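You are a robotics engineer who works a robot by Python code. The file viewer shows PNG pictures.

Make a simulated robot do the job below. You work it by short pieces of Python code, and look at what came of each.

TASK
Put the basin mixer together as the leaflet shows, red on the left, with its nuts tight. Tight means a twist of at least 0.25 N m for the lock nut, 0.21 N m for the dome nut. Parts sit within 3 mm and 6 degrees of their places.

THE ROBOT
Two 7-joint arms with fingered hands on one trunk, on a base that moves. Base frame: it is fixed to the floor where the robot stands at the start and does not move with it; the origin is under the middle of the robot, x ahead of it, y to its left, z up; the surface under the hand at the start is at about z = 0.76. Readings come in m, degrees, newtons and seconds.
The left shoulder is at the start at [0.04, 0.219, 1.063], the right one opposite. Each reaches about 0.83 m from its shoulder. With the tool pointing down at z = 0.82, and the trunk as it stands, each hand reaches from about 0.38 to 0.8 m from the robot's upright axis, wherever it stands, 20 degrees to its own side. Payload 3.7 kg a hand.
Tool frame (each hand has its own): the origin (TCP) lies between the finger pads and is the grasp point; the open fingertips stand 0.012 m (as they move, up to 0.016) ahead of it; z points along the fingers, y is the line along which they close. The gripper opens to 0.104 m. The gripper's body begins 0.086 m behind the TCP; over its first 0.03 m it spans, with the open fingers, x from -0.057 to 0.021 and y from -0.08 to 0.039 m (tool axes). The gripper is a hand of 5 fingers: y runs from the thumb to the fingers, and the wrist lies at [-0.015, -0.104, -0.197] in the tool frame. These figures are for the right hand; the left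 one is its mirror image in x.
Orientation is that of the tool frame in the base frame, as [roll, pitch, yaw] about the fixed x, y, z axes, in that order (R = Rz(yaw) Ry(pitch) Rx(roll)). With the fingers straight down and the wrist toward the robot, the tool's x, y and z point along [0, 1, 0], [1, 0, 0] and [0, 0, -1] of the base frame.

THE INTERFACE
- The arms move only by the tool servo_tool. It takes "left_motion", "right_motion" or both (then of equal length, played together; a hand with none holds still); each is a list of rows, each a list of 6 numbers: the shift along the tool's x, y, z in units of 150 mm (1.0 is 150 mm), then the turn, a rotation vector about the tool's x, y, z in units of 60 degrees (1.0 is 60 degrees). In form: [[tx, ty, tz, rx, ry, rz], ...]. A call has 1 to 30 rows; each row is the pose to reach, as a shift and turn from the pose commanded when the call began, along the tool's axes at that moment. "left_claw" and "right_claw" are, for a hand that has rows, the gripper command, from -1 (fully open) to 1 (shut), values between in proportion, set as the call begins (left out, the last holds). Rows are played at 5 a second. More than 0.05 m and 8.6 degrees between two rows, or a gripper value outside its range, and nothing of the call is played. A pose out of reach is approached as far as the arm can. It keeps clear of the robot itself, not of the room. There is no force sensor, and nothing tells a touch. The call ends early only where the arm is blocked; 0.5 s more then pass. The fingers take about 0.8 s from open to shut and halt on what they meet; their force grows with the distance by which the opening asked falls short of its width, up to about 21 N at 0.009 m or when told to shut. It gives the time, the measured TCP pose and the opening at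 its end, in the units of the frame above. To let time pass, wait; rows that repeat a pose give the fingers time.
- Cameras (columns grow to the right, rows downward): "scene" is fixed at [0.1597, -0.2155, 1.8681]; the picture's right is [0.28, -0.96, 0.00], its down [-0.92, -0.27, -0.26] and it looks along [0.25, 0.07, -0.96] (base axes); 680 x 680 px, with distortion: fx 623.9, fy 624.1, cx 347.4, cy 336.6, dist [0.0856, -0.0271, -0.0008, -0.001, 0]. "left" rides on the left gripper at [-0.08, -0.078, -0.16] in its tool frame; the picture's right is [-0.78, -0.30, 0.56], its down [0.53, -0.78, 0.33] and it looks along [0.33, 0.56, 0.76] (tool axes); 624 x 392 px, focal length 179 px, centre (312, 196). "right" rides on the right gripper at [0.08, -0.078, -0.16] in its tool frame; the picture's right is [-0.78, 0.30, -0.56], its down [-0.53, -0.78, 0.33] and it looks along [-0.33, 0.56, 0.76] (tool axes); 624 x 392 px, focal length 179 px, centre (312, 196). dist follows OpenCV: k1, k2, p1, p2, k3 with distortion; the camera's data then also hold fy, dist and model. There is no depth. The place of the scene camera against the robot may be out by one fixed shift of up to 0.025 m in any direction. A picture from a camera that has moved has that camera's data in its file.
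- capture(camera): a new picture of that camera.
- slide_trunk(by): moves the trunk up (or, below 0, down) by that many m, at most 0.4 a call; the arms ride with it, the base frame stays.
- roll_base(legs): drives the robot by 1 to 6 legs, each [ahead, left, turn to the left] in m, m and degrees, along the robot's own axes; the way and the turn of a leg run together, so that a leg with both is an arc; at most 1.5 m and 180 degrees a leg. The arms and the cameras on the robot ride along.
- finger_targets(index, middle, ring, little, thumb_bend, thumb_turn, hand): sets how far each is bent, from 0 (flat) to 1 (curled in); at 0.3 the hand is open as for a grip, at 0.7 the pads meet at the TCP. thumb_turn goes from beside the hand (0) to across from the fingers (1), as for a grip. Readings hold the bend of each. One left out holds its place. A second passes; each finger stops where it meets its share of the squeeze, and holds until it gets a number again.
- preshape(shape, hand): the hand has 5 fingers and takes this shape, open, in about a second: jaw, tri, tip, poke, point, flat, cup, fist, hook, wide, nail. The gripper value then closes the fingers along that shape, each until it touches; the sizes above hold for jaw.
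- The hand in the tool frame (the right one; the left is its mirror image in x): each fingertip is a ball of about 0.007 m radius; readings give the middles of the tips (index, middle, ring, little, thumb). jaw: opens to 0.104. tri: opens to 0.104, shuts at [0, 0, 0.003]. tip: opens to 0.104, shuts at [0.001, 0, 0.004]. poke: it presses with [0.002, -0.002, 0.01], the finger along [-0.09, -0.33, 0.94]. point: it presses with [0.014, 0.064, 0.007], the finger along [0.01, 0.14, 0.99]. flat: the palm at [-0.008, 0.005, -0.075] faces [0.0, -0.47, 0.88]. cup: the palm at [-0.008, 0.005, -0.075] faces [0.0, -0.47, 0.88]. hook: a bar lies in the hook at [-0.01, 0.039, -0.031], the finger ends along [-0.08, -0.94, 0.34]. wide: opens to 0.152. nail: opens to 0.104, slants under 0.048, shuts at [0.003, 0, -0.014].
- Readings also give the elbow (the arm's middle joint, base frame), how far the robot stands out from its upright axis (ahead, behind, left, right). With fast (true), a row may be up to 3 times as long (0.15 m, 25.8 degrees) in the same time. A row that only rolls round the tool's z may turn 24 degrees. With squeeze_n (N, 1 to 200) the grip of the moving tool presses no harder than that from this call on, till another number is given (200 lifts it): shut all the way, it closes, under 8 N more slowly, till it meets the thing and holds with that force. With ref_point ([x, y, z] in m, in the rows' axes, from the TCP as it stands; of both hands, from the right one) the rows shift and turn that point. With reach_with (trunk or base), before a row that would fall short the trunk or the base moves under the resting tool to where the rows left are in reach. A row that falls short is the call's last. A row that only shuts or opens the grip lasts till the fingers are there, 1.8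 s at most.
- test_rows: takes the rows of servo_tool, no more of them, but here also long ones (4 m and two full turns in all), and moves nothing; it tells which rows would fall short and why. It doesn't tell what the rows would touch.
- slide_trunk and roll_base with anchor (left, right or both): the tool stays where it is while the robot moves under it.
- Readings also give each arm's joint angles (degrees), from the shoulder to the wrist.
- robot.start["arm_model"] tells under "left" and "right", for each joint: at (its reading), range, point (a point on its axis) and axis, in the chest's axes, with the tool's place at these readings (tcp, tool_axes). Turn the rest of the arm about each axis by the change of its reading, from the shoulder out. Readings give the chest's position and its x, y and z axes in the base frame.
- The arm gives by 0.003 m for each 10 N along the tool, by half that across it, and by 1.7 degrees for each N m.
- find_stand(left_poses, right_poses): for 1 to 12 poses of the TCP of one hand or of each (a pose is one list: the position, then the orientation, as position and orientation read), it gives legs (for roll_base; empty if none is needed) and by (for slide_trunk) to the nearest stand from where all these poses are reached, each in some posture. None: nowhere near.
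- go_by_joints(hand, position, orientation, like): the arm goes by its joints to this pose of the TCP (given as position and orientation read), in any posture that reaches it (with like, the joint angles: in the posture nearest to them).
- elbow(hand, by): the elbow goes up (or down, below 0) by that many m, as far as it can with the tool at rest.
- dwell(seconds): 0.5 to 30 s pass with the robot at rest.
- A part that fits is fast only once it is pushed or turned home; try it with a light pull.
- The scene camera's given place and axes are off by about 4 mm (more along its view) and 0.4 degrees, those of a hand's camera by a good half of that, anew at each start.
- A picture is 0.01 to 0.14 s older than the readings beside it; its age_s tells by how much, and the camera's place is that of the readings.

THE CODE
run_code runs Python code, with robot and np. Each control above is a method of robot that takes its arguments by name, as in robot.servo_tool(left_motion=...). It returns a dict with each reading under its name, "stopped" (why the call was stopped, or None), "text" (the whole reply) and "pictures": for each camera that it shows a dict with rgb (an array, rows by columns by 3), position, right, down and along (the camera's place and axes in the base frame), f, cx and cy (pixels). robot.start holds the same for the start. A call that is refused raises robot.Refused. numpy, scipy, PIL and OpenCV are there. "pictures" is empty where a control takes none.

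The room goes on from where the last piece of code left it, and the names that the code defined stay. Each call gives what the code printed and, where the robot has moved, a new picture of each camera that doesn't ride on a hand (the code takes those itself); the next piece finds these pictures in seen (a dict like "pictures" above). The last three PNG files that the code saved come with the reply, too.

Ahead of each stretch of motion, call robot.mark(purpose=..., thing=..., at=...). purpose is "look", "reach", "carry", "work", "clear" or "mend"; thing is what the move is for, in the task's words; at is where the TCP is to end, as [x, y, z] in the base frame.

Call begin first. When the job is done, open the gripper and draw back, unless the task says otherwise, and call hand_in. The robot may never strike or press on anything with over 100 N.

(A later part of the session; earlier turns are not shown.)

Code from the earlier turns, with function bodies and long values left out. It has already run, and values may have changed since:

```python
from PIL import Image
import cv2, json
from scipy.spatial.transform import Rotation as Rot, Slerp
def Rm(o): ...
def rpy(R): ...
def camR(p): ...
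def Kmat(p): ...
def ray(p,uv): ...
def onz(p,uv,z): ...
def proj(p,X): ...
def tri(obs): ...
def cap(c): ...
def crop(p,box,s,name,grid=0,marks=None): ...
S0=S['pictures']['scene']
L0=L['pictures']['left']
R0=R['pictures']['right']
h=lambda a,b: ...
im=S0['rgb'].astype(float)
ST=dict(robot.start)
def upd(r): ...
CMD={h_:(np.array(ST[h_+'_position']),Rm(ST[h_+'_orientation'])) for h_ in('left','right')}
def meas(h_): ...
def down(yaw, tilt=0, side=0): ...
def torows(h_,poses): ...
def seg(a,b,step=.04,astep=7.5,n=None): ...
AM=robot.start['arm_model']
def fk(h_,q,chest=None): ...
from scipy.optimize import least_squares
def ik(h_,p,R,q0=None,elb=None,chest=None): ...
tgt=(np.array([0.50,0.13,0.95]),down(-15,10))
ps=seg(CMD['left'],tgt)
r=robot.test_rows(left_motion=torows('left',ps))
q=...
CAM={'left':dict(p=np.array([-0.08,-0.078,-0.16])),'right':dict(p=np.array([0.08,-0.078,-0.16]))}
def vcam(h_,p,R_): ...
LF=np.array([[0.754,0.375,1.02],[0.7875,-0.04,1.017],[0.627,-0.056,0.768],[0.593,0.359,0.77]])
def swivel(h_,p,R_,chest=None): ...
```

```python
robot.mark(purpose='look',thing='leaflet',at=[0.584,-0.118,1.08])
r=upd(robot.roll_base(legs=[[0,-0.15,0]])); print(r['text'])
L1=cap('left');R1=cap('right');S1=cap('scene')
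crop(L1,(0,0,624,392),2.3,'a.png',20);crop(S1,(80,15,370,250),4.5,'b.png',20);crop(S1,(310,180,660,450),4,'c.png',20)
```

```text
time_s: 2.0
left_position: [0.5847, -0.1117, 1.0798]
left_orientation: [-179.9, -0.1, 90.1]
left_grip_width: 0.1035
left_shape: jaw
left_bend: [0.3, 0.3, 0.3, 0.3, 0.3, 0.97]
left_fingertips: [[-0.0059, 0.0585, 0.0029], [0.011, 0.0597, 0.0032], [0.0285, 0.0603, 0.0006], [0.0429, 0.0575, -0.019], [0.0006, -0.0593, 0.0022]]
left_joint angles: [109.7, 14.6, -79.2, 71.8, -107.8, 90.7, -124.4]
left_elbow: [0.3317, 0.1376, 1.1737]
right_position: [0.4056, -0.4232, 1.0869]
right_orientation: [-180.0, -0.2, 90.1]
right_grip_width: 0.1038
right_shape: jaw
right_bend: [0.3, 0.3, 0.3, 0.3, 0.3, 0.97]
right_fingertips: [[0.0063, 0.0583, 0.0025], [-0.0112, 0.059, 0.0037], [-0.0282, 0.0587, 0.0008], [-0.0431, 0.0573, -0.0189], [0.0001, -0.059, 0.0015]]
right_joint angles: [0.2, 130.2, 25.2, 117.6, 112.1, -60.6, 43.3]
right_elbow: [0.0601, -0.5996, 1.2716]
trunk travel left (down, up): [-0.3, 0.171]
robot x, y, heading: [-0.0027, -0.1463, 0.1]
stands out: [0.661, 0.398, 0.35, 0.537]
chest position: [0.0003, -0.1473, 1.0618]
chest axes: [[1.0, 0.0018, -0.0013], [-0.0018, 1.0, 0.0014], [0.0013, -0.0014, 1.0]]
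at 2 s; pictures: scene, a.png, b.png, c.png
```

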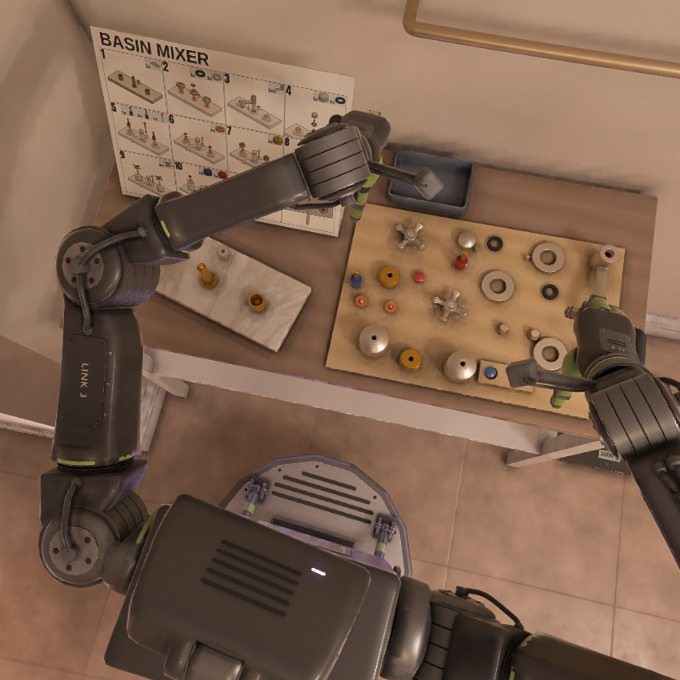

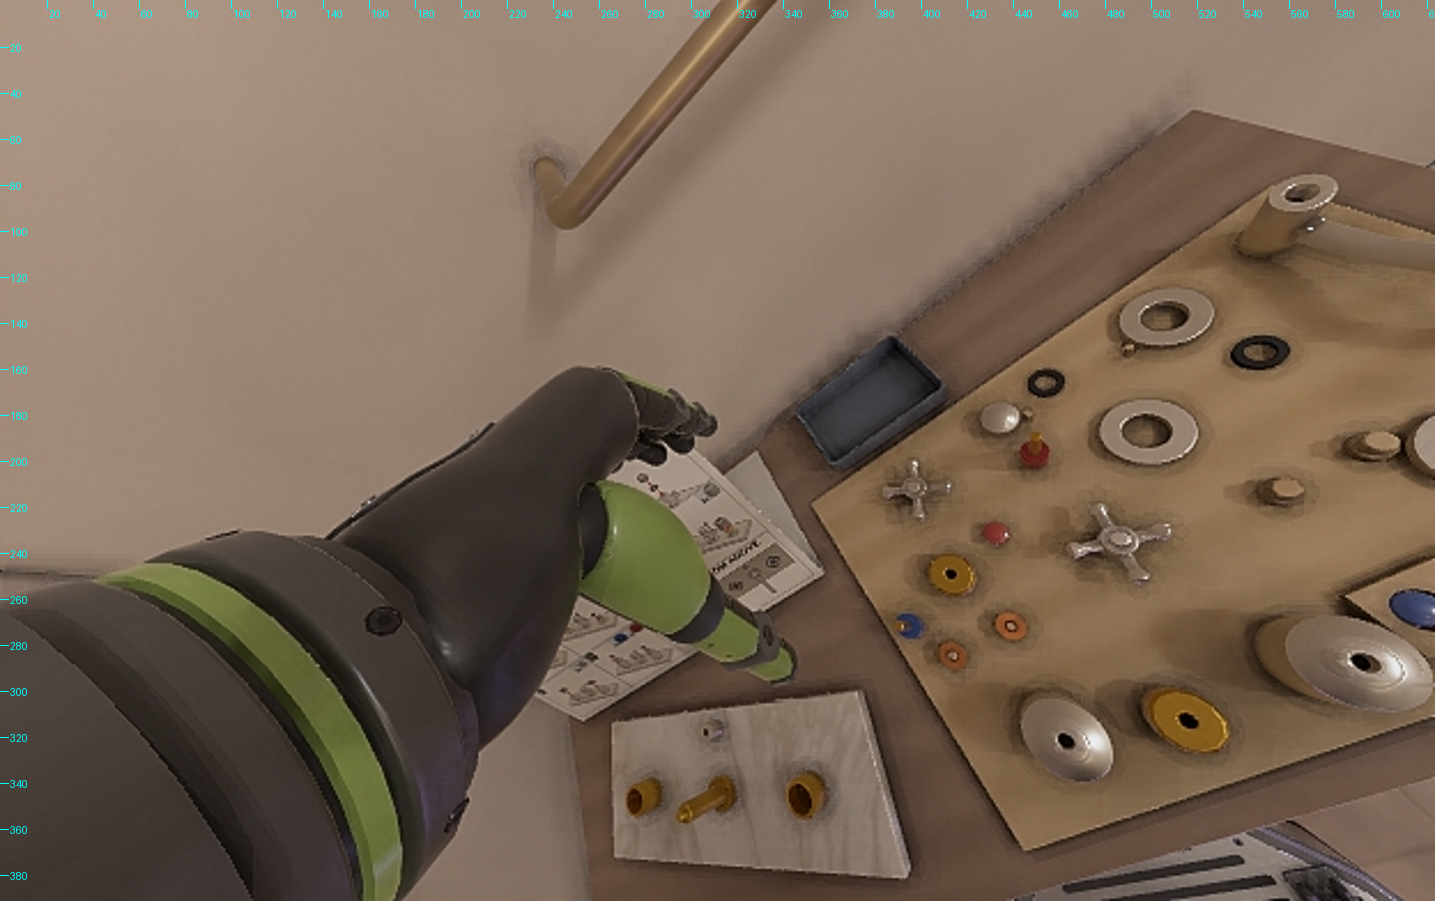

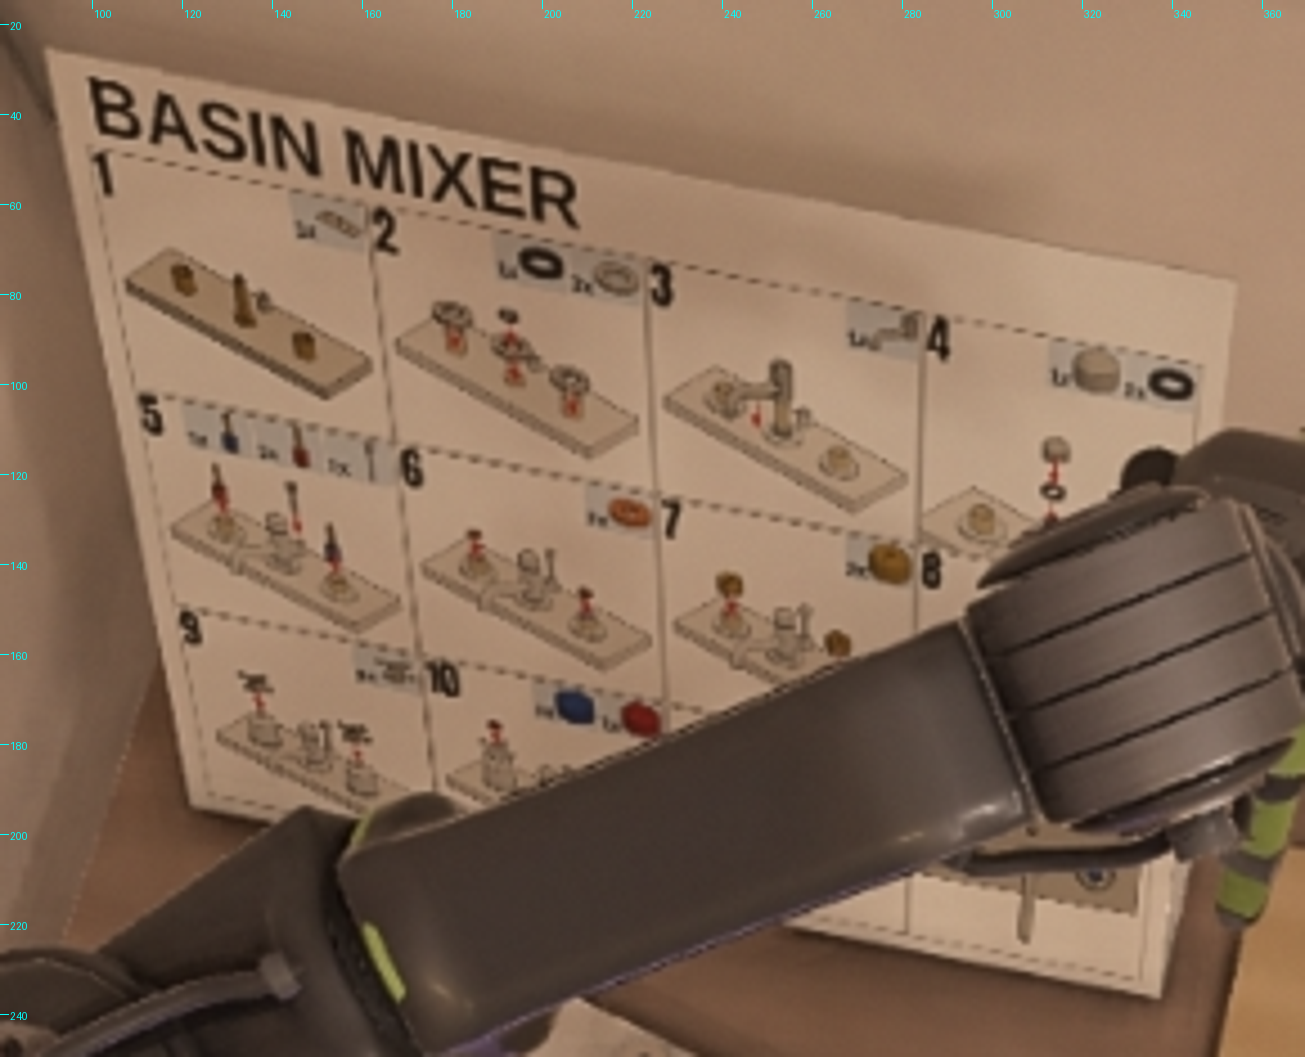

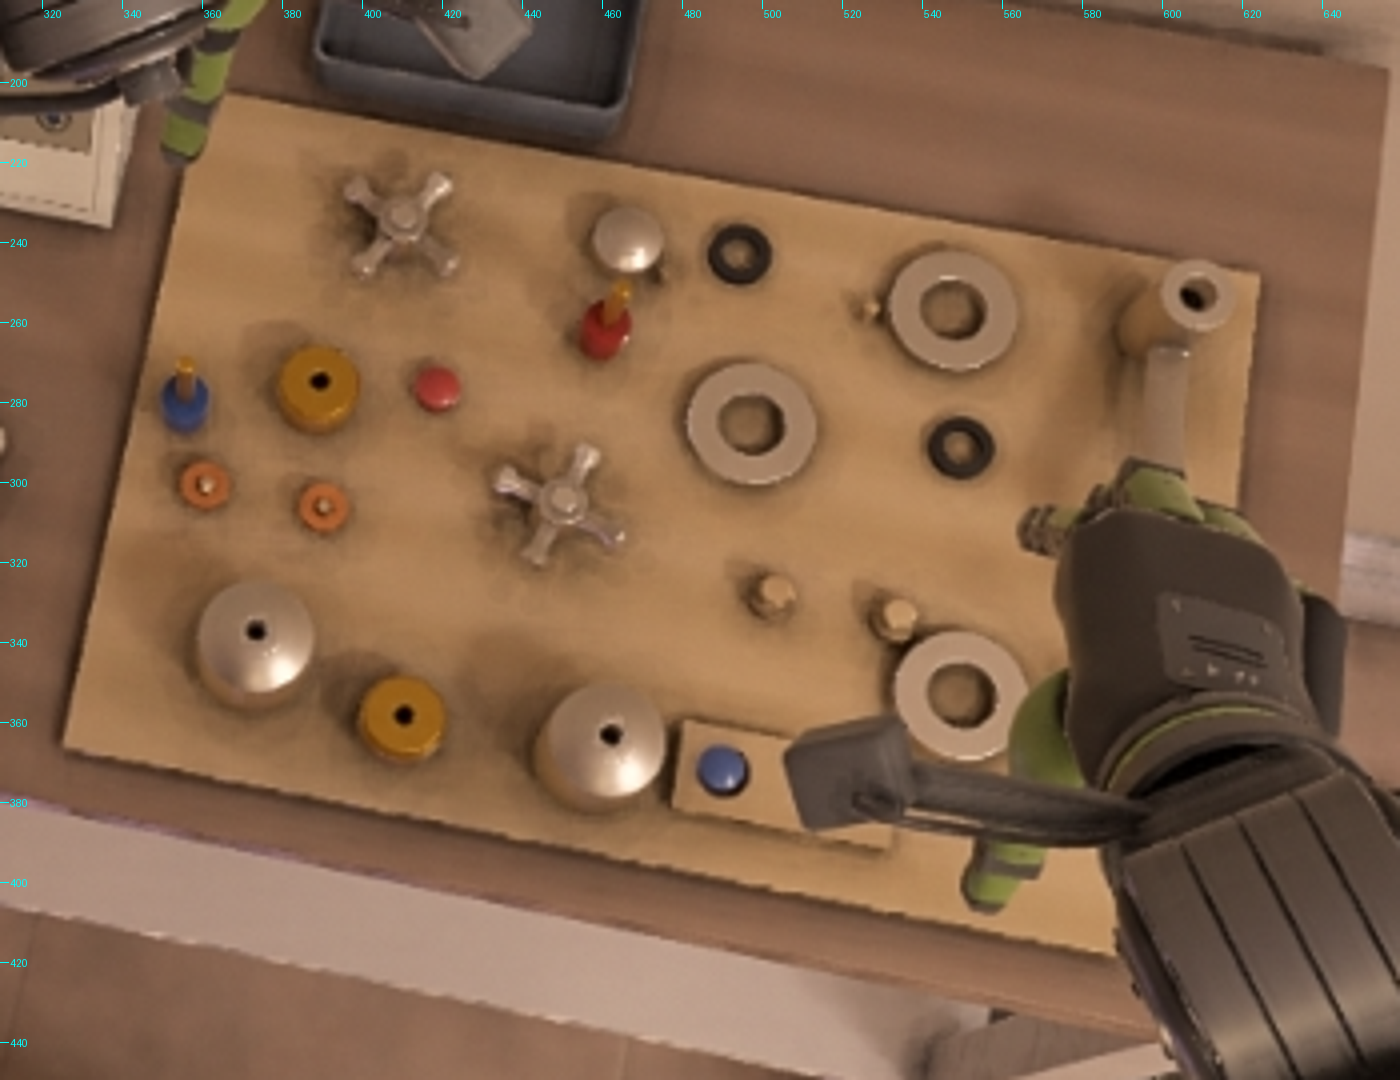

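```python
for h_ in('left','right'):
    p,R_=meas(h_); CMD[h_]=(p,R_)
for h_,P in(('left',L1),('right',R1)):
    p,R_=meas(h_); print(R_.T@(P['position']-p), Rot.from_matrix(CAM[h_]['R'].T@R_.T@camR(P)).as_rotvec(degrees=True))
for p,R_ in [(np.array([0.57,0.22,0.92]),down(25,5)),(np.array([0.58,0.24,0.93]),down(35,0))]:
    print(proj(vcam('left',p,R_),LF).round(0).tolist(),vcam('left',p,R_)['position']); swivel('left',p,R_)
    q=None
    for pp,RR in seg(CMD['left'],(p,R_),step=.08,astep=20):
        q,e,el=ik('left',pp,RR,q); print('   ',q.round(0),round(e,2),el)
```

```text
[-0.0816 -0.0778 -0.1598] [0.0964 0.0402 0.0421]
[ 0.0804 -0.077  -0.1607] [-0.0538 -0.0263 -0.0101]
[[212.0, 106.0], [791.0, -449.0], [654.0, 194.0], [303.0, 241.0]] [0.5207 0.1088 1.0726]
[  49.   32.  -11.   98. -163.  104. -151.] 0.0 [0.2553 0.2377 0.8984]
[  49.   32.  -11.   98. -162.  103. -151.] 0.0 [0.2545 0.2401 0.8997]
[  64.   53.  -44.   98. -139.   91. -128.] 0.0 [0.2243 0.3194 0.9861]
[ 120.   57. -123.   98. -115.   64. -108.] 0.0 [0.2039 0.3314 1.1461]
[ 135.   49. -146.   98. -108.   51. -102.] 0.0 [0.2047 0.3046 1.2032]
    [ 107.   25.  -81.   83. -111.   90. -120.] 0.0 [0.3202 0.1915 1.1499]
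    [ 104.   36.  -82.   91. -114.   89. -117.] 0.0 [0.2994 0.2422 1.1287]
    [ 101.   45.  -84.   96. -117.   86. -116.] 0.0 [0.2715 0.2844 1.1083]
    [  97.   54.  -85.   98. -121.   82. -115.] 0.0 [0.24   0.3174 1.0902]
    [  94.   61.  -87.   98. -125.   76. -116.] 0.0 [0.209  0.3411 1.0754]
[[226.0, 81.0], [3092.0, -2130.0], [714.0, 252.0], [312.0, 231.0]] [0.562  0.1297 1.09  ]
[  57.   33.  -16.   88. -163.  107. -144.] 0.0 [0.2733 0.2424 0.9311]
[  57.   33.  -16.   88. -163.  107. -144.] 0.0 [0.2733 0.2424 0.9311]
[  70.   50.  -47.   88. -139.   97. -126.] 0.0 [0.2462 0.3058 1.0014]
[ 117.   54. -118.   88. -109.   71. -108.] 0.0 [0.2217 0.319  1.1461]
[ 133.   44. -146.   88.  -96.   56. -104.] 0.0 [0.2209 0.287  1.2108]
    [ 107.   25.  -81.   81. -110.   91. -119.] 0.0 [0.3207 0.1887 1.1519]
    [ 104.   34.  -82.   87. -113.   91. -116.] 0.0 [0.3017 0.2368 1.1327]
    [ 102.   43.  -84.   91. -115.   89. -114.] 0.0 [0.2775 0.2761 1.1143]
    [  99.   51.  -86.   91. -118.   87. -114.] 0.0 [0.2517 0.3061 1.0979]
    [  96.   56.  -87.   88. -121.   83. -114.] 0.0 [0.2286 0.327  1.0841]
at 2 s; pictures: none, as the robot has not moved
```

```python
LOG=[]
def play(h_,poses,claw=None,other=None,**kw):
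    # poses: list of absolute (p,R); chunks of 30
    r=None
    for i in range(0,len(poses),30):
        ch=poses[i:i+30]; a={h_+'_motion':torows(h_,ch)}
        if claw is not None and i==0: a[h_+'_claw']=claw
        if other is not None:
            o='left' if h_=='right' else 'right'; a[o+'_motion']=torows(o,other[i:i+30])
        r=upd(robot.servo_tool(**a,**kw)); CMD[h_]=ch[-1]
        if other is not None: CMD[o]=other[i:i+30][-1]
        if r['stopped']: print('STOPPED',r['stopped']); break
    p,R_=meas(h_)
    print(h_,'t',ST['time_s'],'at',p,'err mm',((p-CMD[h_][0])*1000).round(1),'rot',Rot.from_matrix(R_@CMD[h_][1].T).as_rotvec(degrees=True).round(1),'w',ST[h_+'_grip_width'],'elb',ST[h_+'_elbow'],'q',ST[h_+'_joint angles'])
    return r
PICS={}
def snap(c,name):
    p=cap(c); p['pose']={h_:meas(h_) for h_ in('left','right')}; p['cmd']=dict(CMD); p['st']=dict(ST); p['cam']=c; PICS[name]=p; return p
for n,p,c in(('L0',L0,'left'),('L1',L1,'left'),('R0',R0,'right'),('R1',R1,'right'),('S0',S0,'scene'),('S1',S1,'scene')): p['cam']=c;PICS[n]=p
tgt=(np.array([0.575,0.17,0.93]),down(25,0))
print(proj(vcam('left',*tgt),[[0.73,0.21,0.95],[0.745,0.01,0.95],[0.65,0,0.81]]))
ps=seg(CMD['left'],tgt,n=10)
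robot.mark(purpose='look',thing='leaflet',at=list(tgt[0]))
r=play('left',ps[:6]); print(r['text']); print(r['pictures'].keys())
L2=snap('left','L2')
crop(L2,(200,0,624,392),3,'a.png',20)
```

```text
[[290.1646 118.9768]
 [471.5995  14.4818]
 [488.5281 178.9191]]
left t 4.3 at [0.5784 0.0589 0.9903] err mm [-0.5  1.6  0.4] rot [-0. -0. -0.] w 0.1035 elb [0.2903, 0.2639, 1.1195] q [101.8, 40.1, -83.6, 92.4, -114.5, 88.5, -114.8]
time_s: 4.3
left_position: [0.5784, 0.0589, 0.9903]
left_orientation: [180.0, 0.0, 105.0]
left_grip_width: 0.1035
left_shape: jaw
left_bend: [0.3, 0.3, 0.3, 0.3, 0.3, 0.97]
left_fingertips: [[-0.0059, 0.0585, 0.0029], [0.011, 0.0597, 0.0032], [0.0285, 0.0603, 0.0006], [0.0429, 0.0575, -0.019], [0.0006, -0.0593, 0.0022]]
left_joint angles: [101.8, 40.1, -83.6, 92.4, -114.5, 88.5, -114.8]
left_elbow: [0.2903, 0.2639, 1.1195]
right_position: [0.409, -0.4227, 1.0875]
right_orientation: [-180.0, -0.1, 90.1]
right_grip_width: 0.1038
right_shape: jaw
right_bend: [0.3, 0.3, 0.3, 0.3, 0.3, 0.97]
right_fingertips: [[0.0063, 0.0583, 0.0025], [-0.0112, 0.059, 0.0037], [-0.0282, 0.0587, 0.0008], [-0.0431, 0.0573, -0.0189], [0.0001, -0.059, 0.0015]]
right_joint angles: [0.1, 130.2, 25.1, 117.6, 112.1, -60.6, 43.2]
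right_elbow: [0.0579, -0.601, 1.2729]
left joints allow a turn about the tool's z of: [40.0, -100.0]
trunk travel left (down, up): [-0.3, 0.171]
robot x, y, heading: [-0.0027, -0.1462, 0.1]
stands out: [0.652, 0.399, 0.477, 0.536]
chest position: [0.0009, -0.1456, 1.0611]
chest axes: [[1.0, 0.0019, -0.0012], [-0.0019, 1.0, 0.0004], [0.0012, -0.0004, 1.0]]
dict_keys([])
at 4 s; pictures: scene, a.png
```

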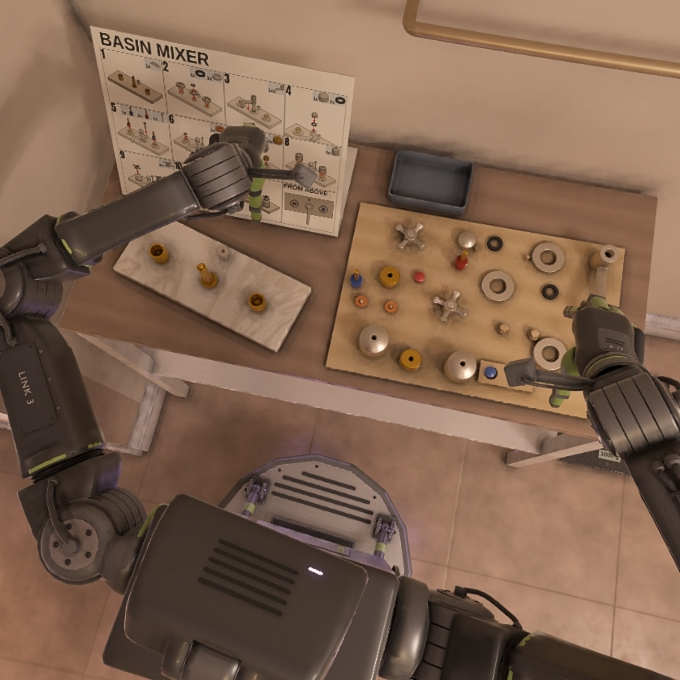

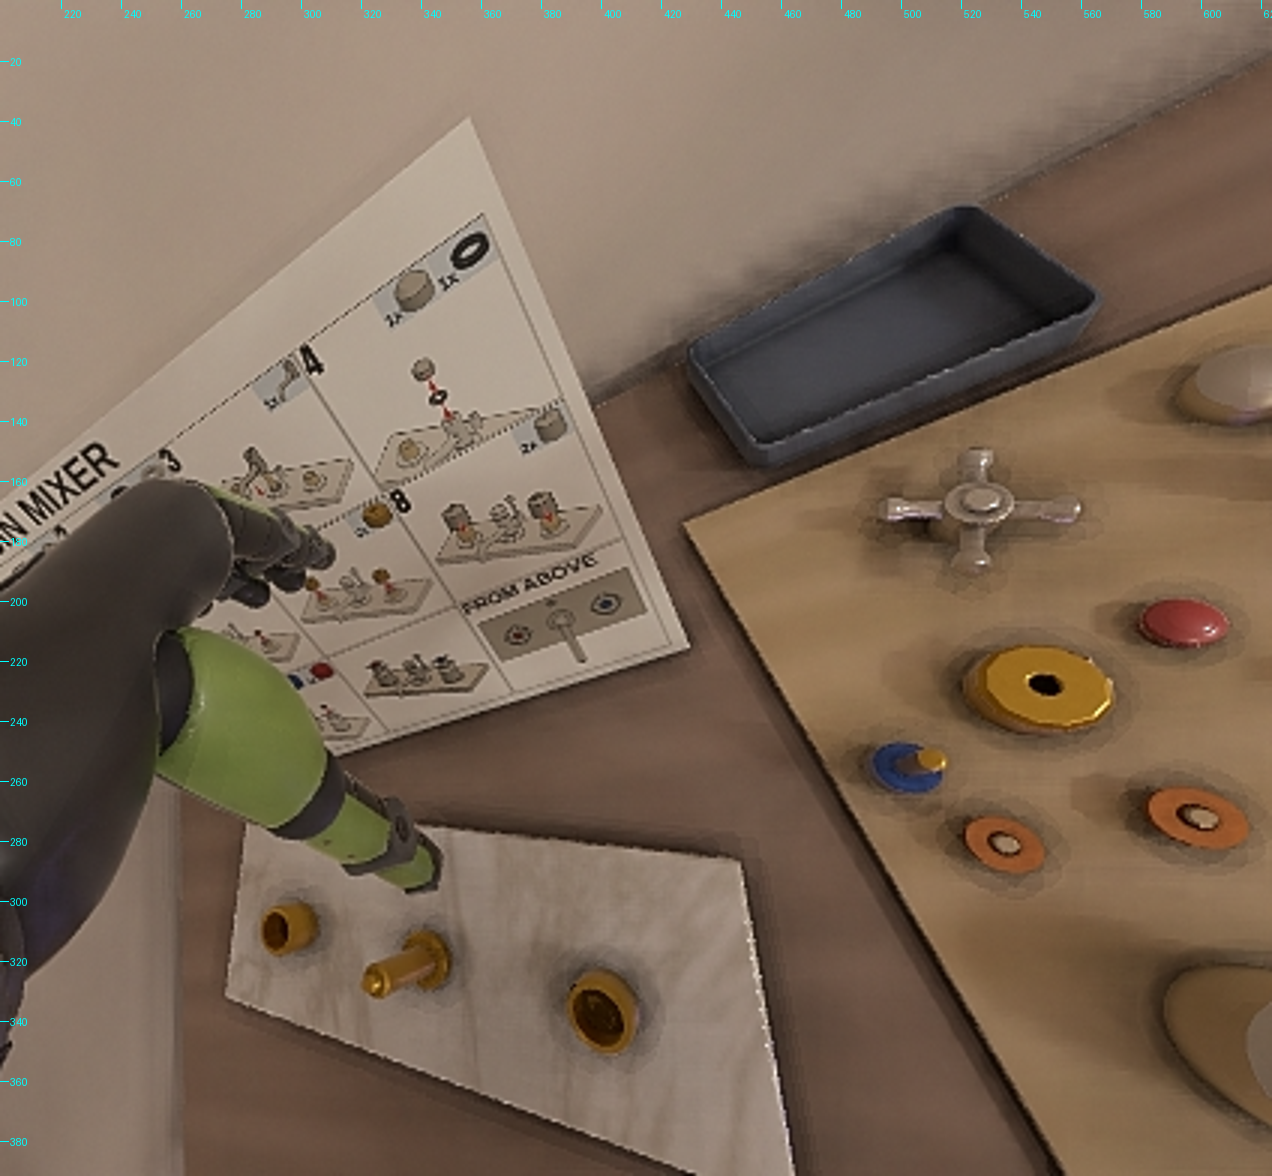

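```python
S2=snap('scene','S2')
def rect(p,corn,W=1680,H=1188):
    # corn: pixel corners TL,TR,BR,BL
    d=np.array(p.get('dist',np.zeros(5)),float)
    n=cv2.undistortPoints(np.array([corn],float),Kmat(p),d)[:,:,:].reshape(-1,2)
    Hm=cv2.getPerspectiveTransform(np.float32([[0,0],[W,0],[W,H],[0,H]]),np.float32(n))
    g=np.stack(np.meshgrid(np.arange(W),np.arange(H)),-1).reshape(-1,1,2).astype(float)
    n=cv2.perspectiveTransform(g,Hm).reshape(-1,2)
    uv,_=cv2.projectPoints(np.c_[n,np.ones(len(n))],np.zeros(3),np.zeros(3),Kmat(p),d)
    uv=uv.reshape(H,W,2).astype(np.float32)
    return cv2.remap(p['rgb'],uv[...,0],uv[...,1],cv2.INTER_LANCZOS4)
cs=[(90,25.5),(354,77),(337.3,236),(121.7,193.7)]
ims=[rect(P,cs).astype(float) for P in(S0,S1,S2)]
ims=[i*170/np.percentile(i[20:100,900:1200].mean(2),50) for i in ims]
st=np.stack(ims); b=np.stack([cv2.GaussianBlur(i.mean(2),(0,0),20) for i in ims])
w=np.exp((b-b.max(0))/6)[...,None]; out=(st*w).sum(0)/w.sum(0)
out=out+1.0*(out-cv2.GaussianBlur(out,(0,0),5))
Image.fromarray(np.clip(out*1.2,0,255).astype(np.uint8)).save('a.png')
crop(L2,(310,150,435,245),10,'b.png')
crop(L2,(265,60,400,175),9,'c.png')
```

```text
at 4 s; pictures: a.png, b.png, c.png
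```

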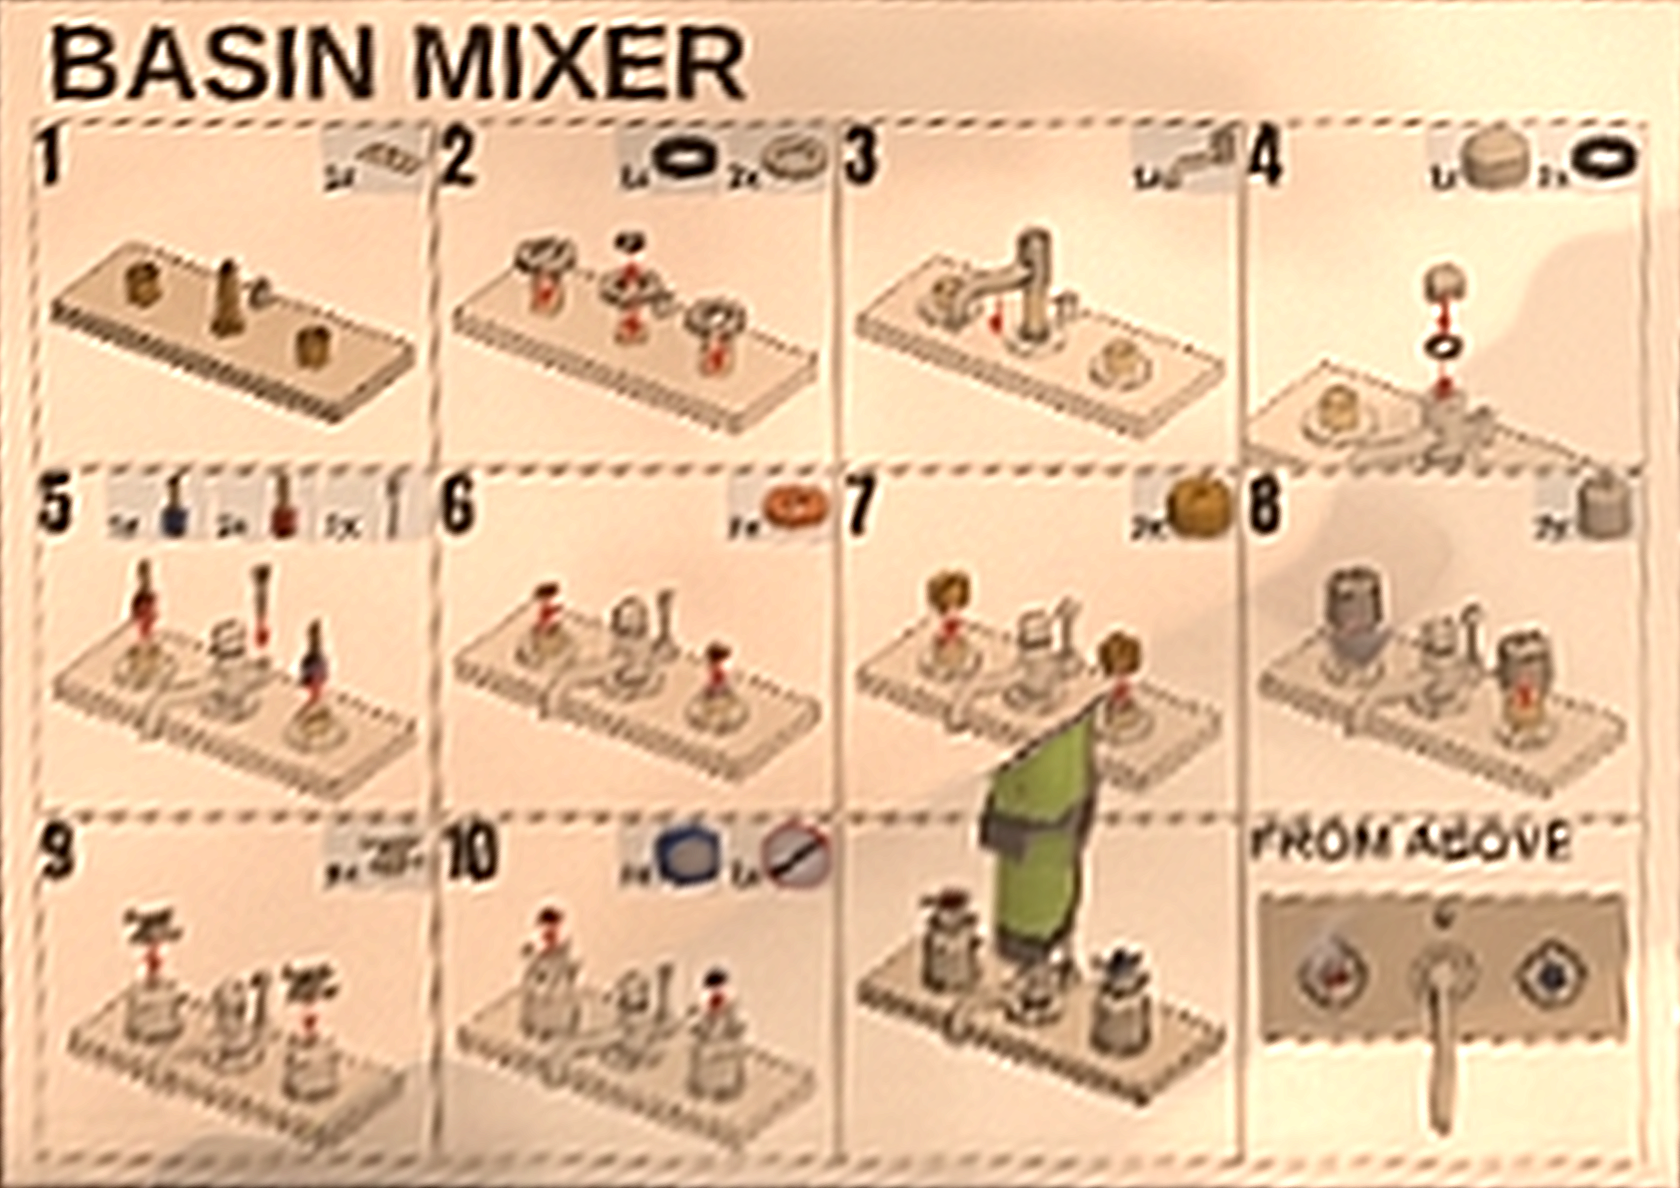

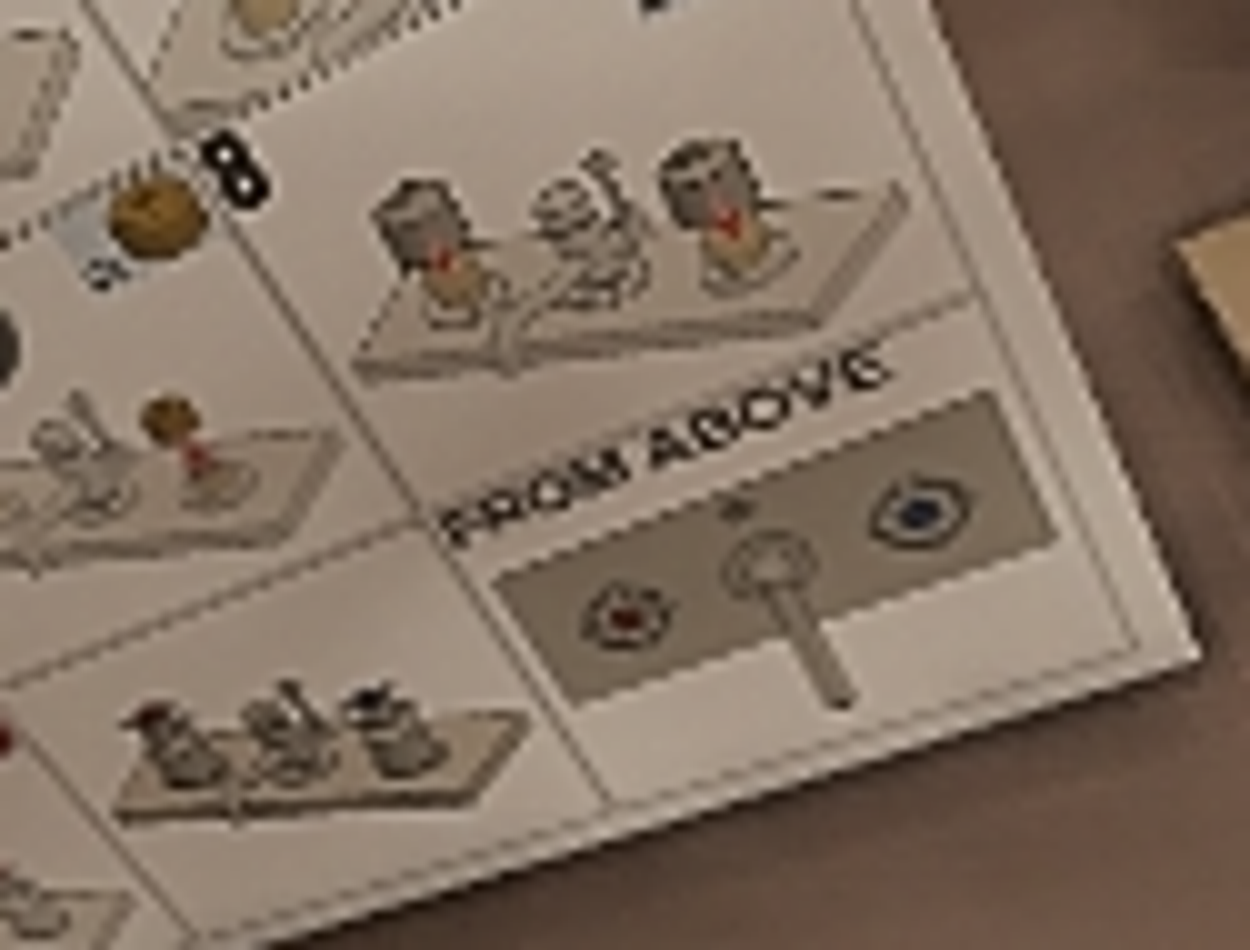

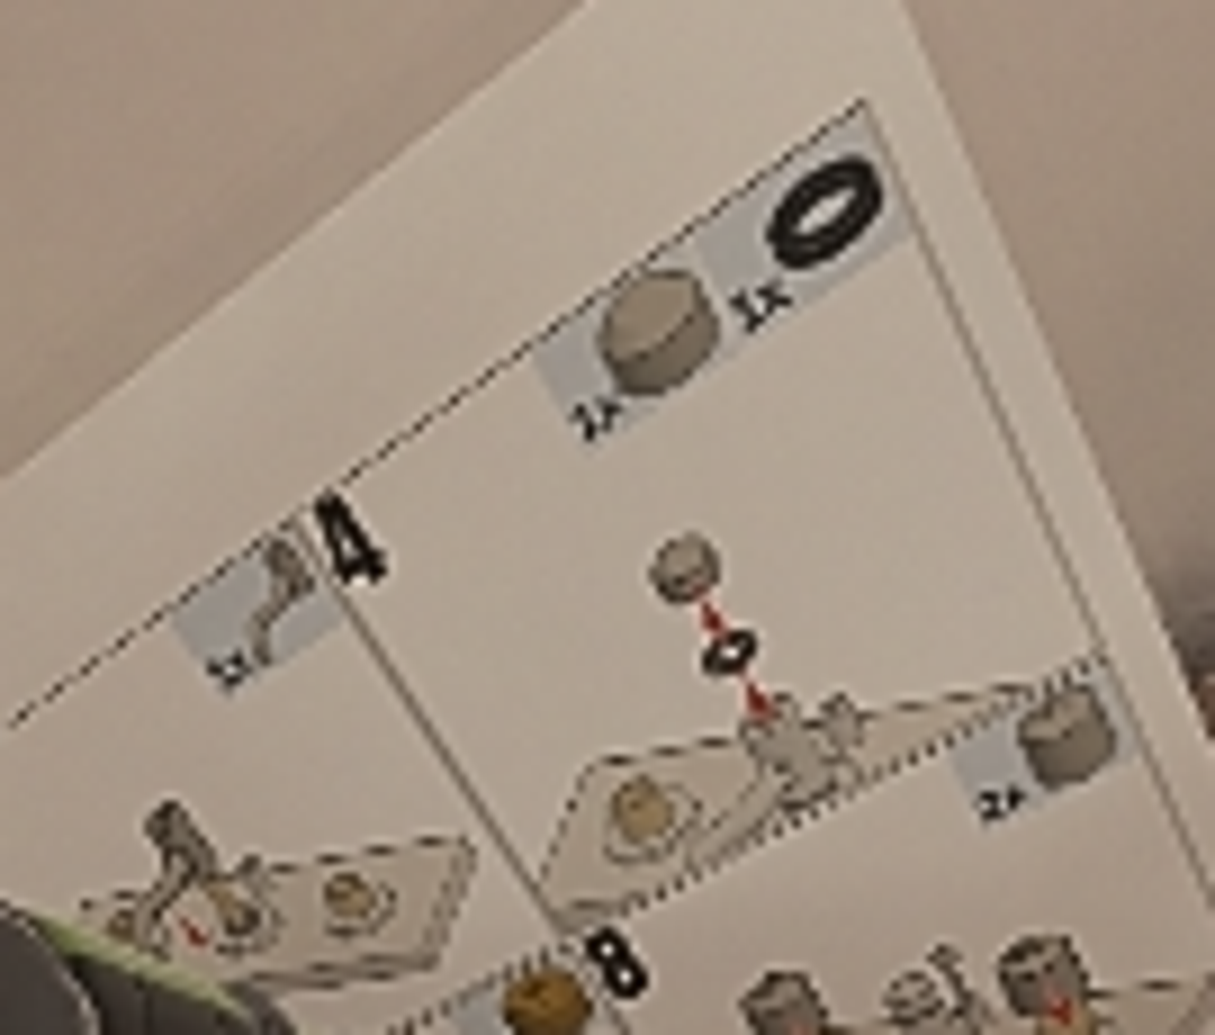

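```python
R2=snap('right','R2')
crop(L1,(380,60,624,350),5,'a.png',10)
crop(L0,(430,60,624,320),5.5,'b.png',10)
crop(R2,(90,60,350,300),5.5,'c.png',10)
```

```text
at 4 s; pictures: a.png, b.png, c.png
```

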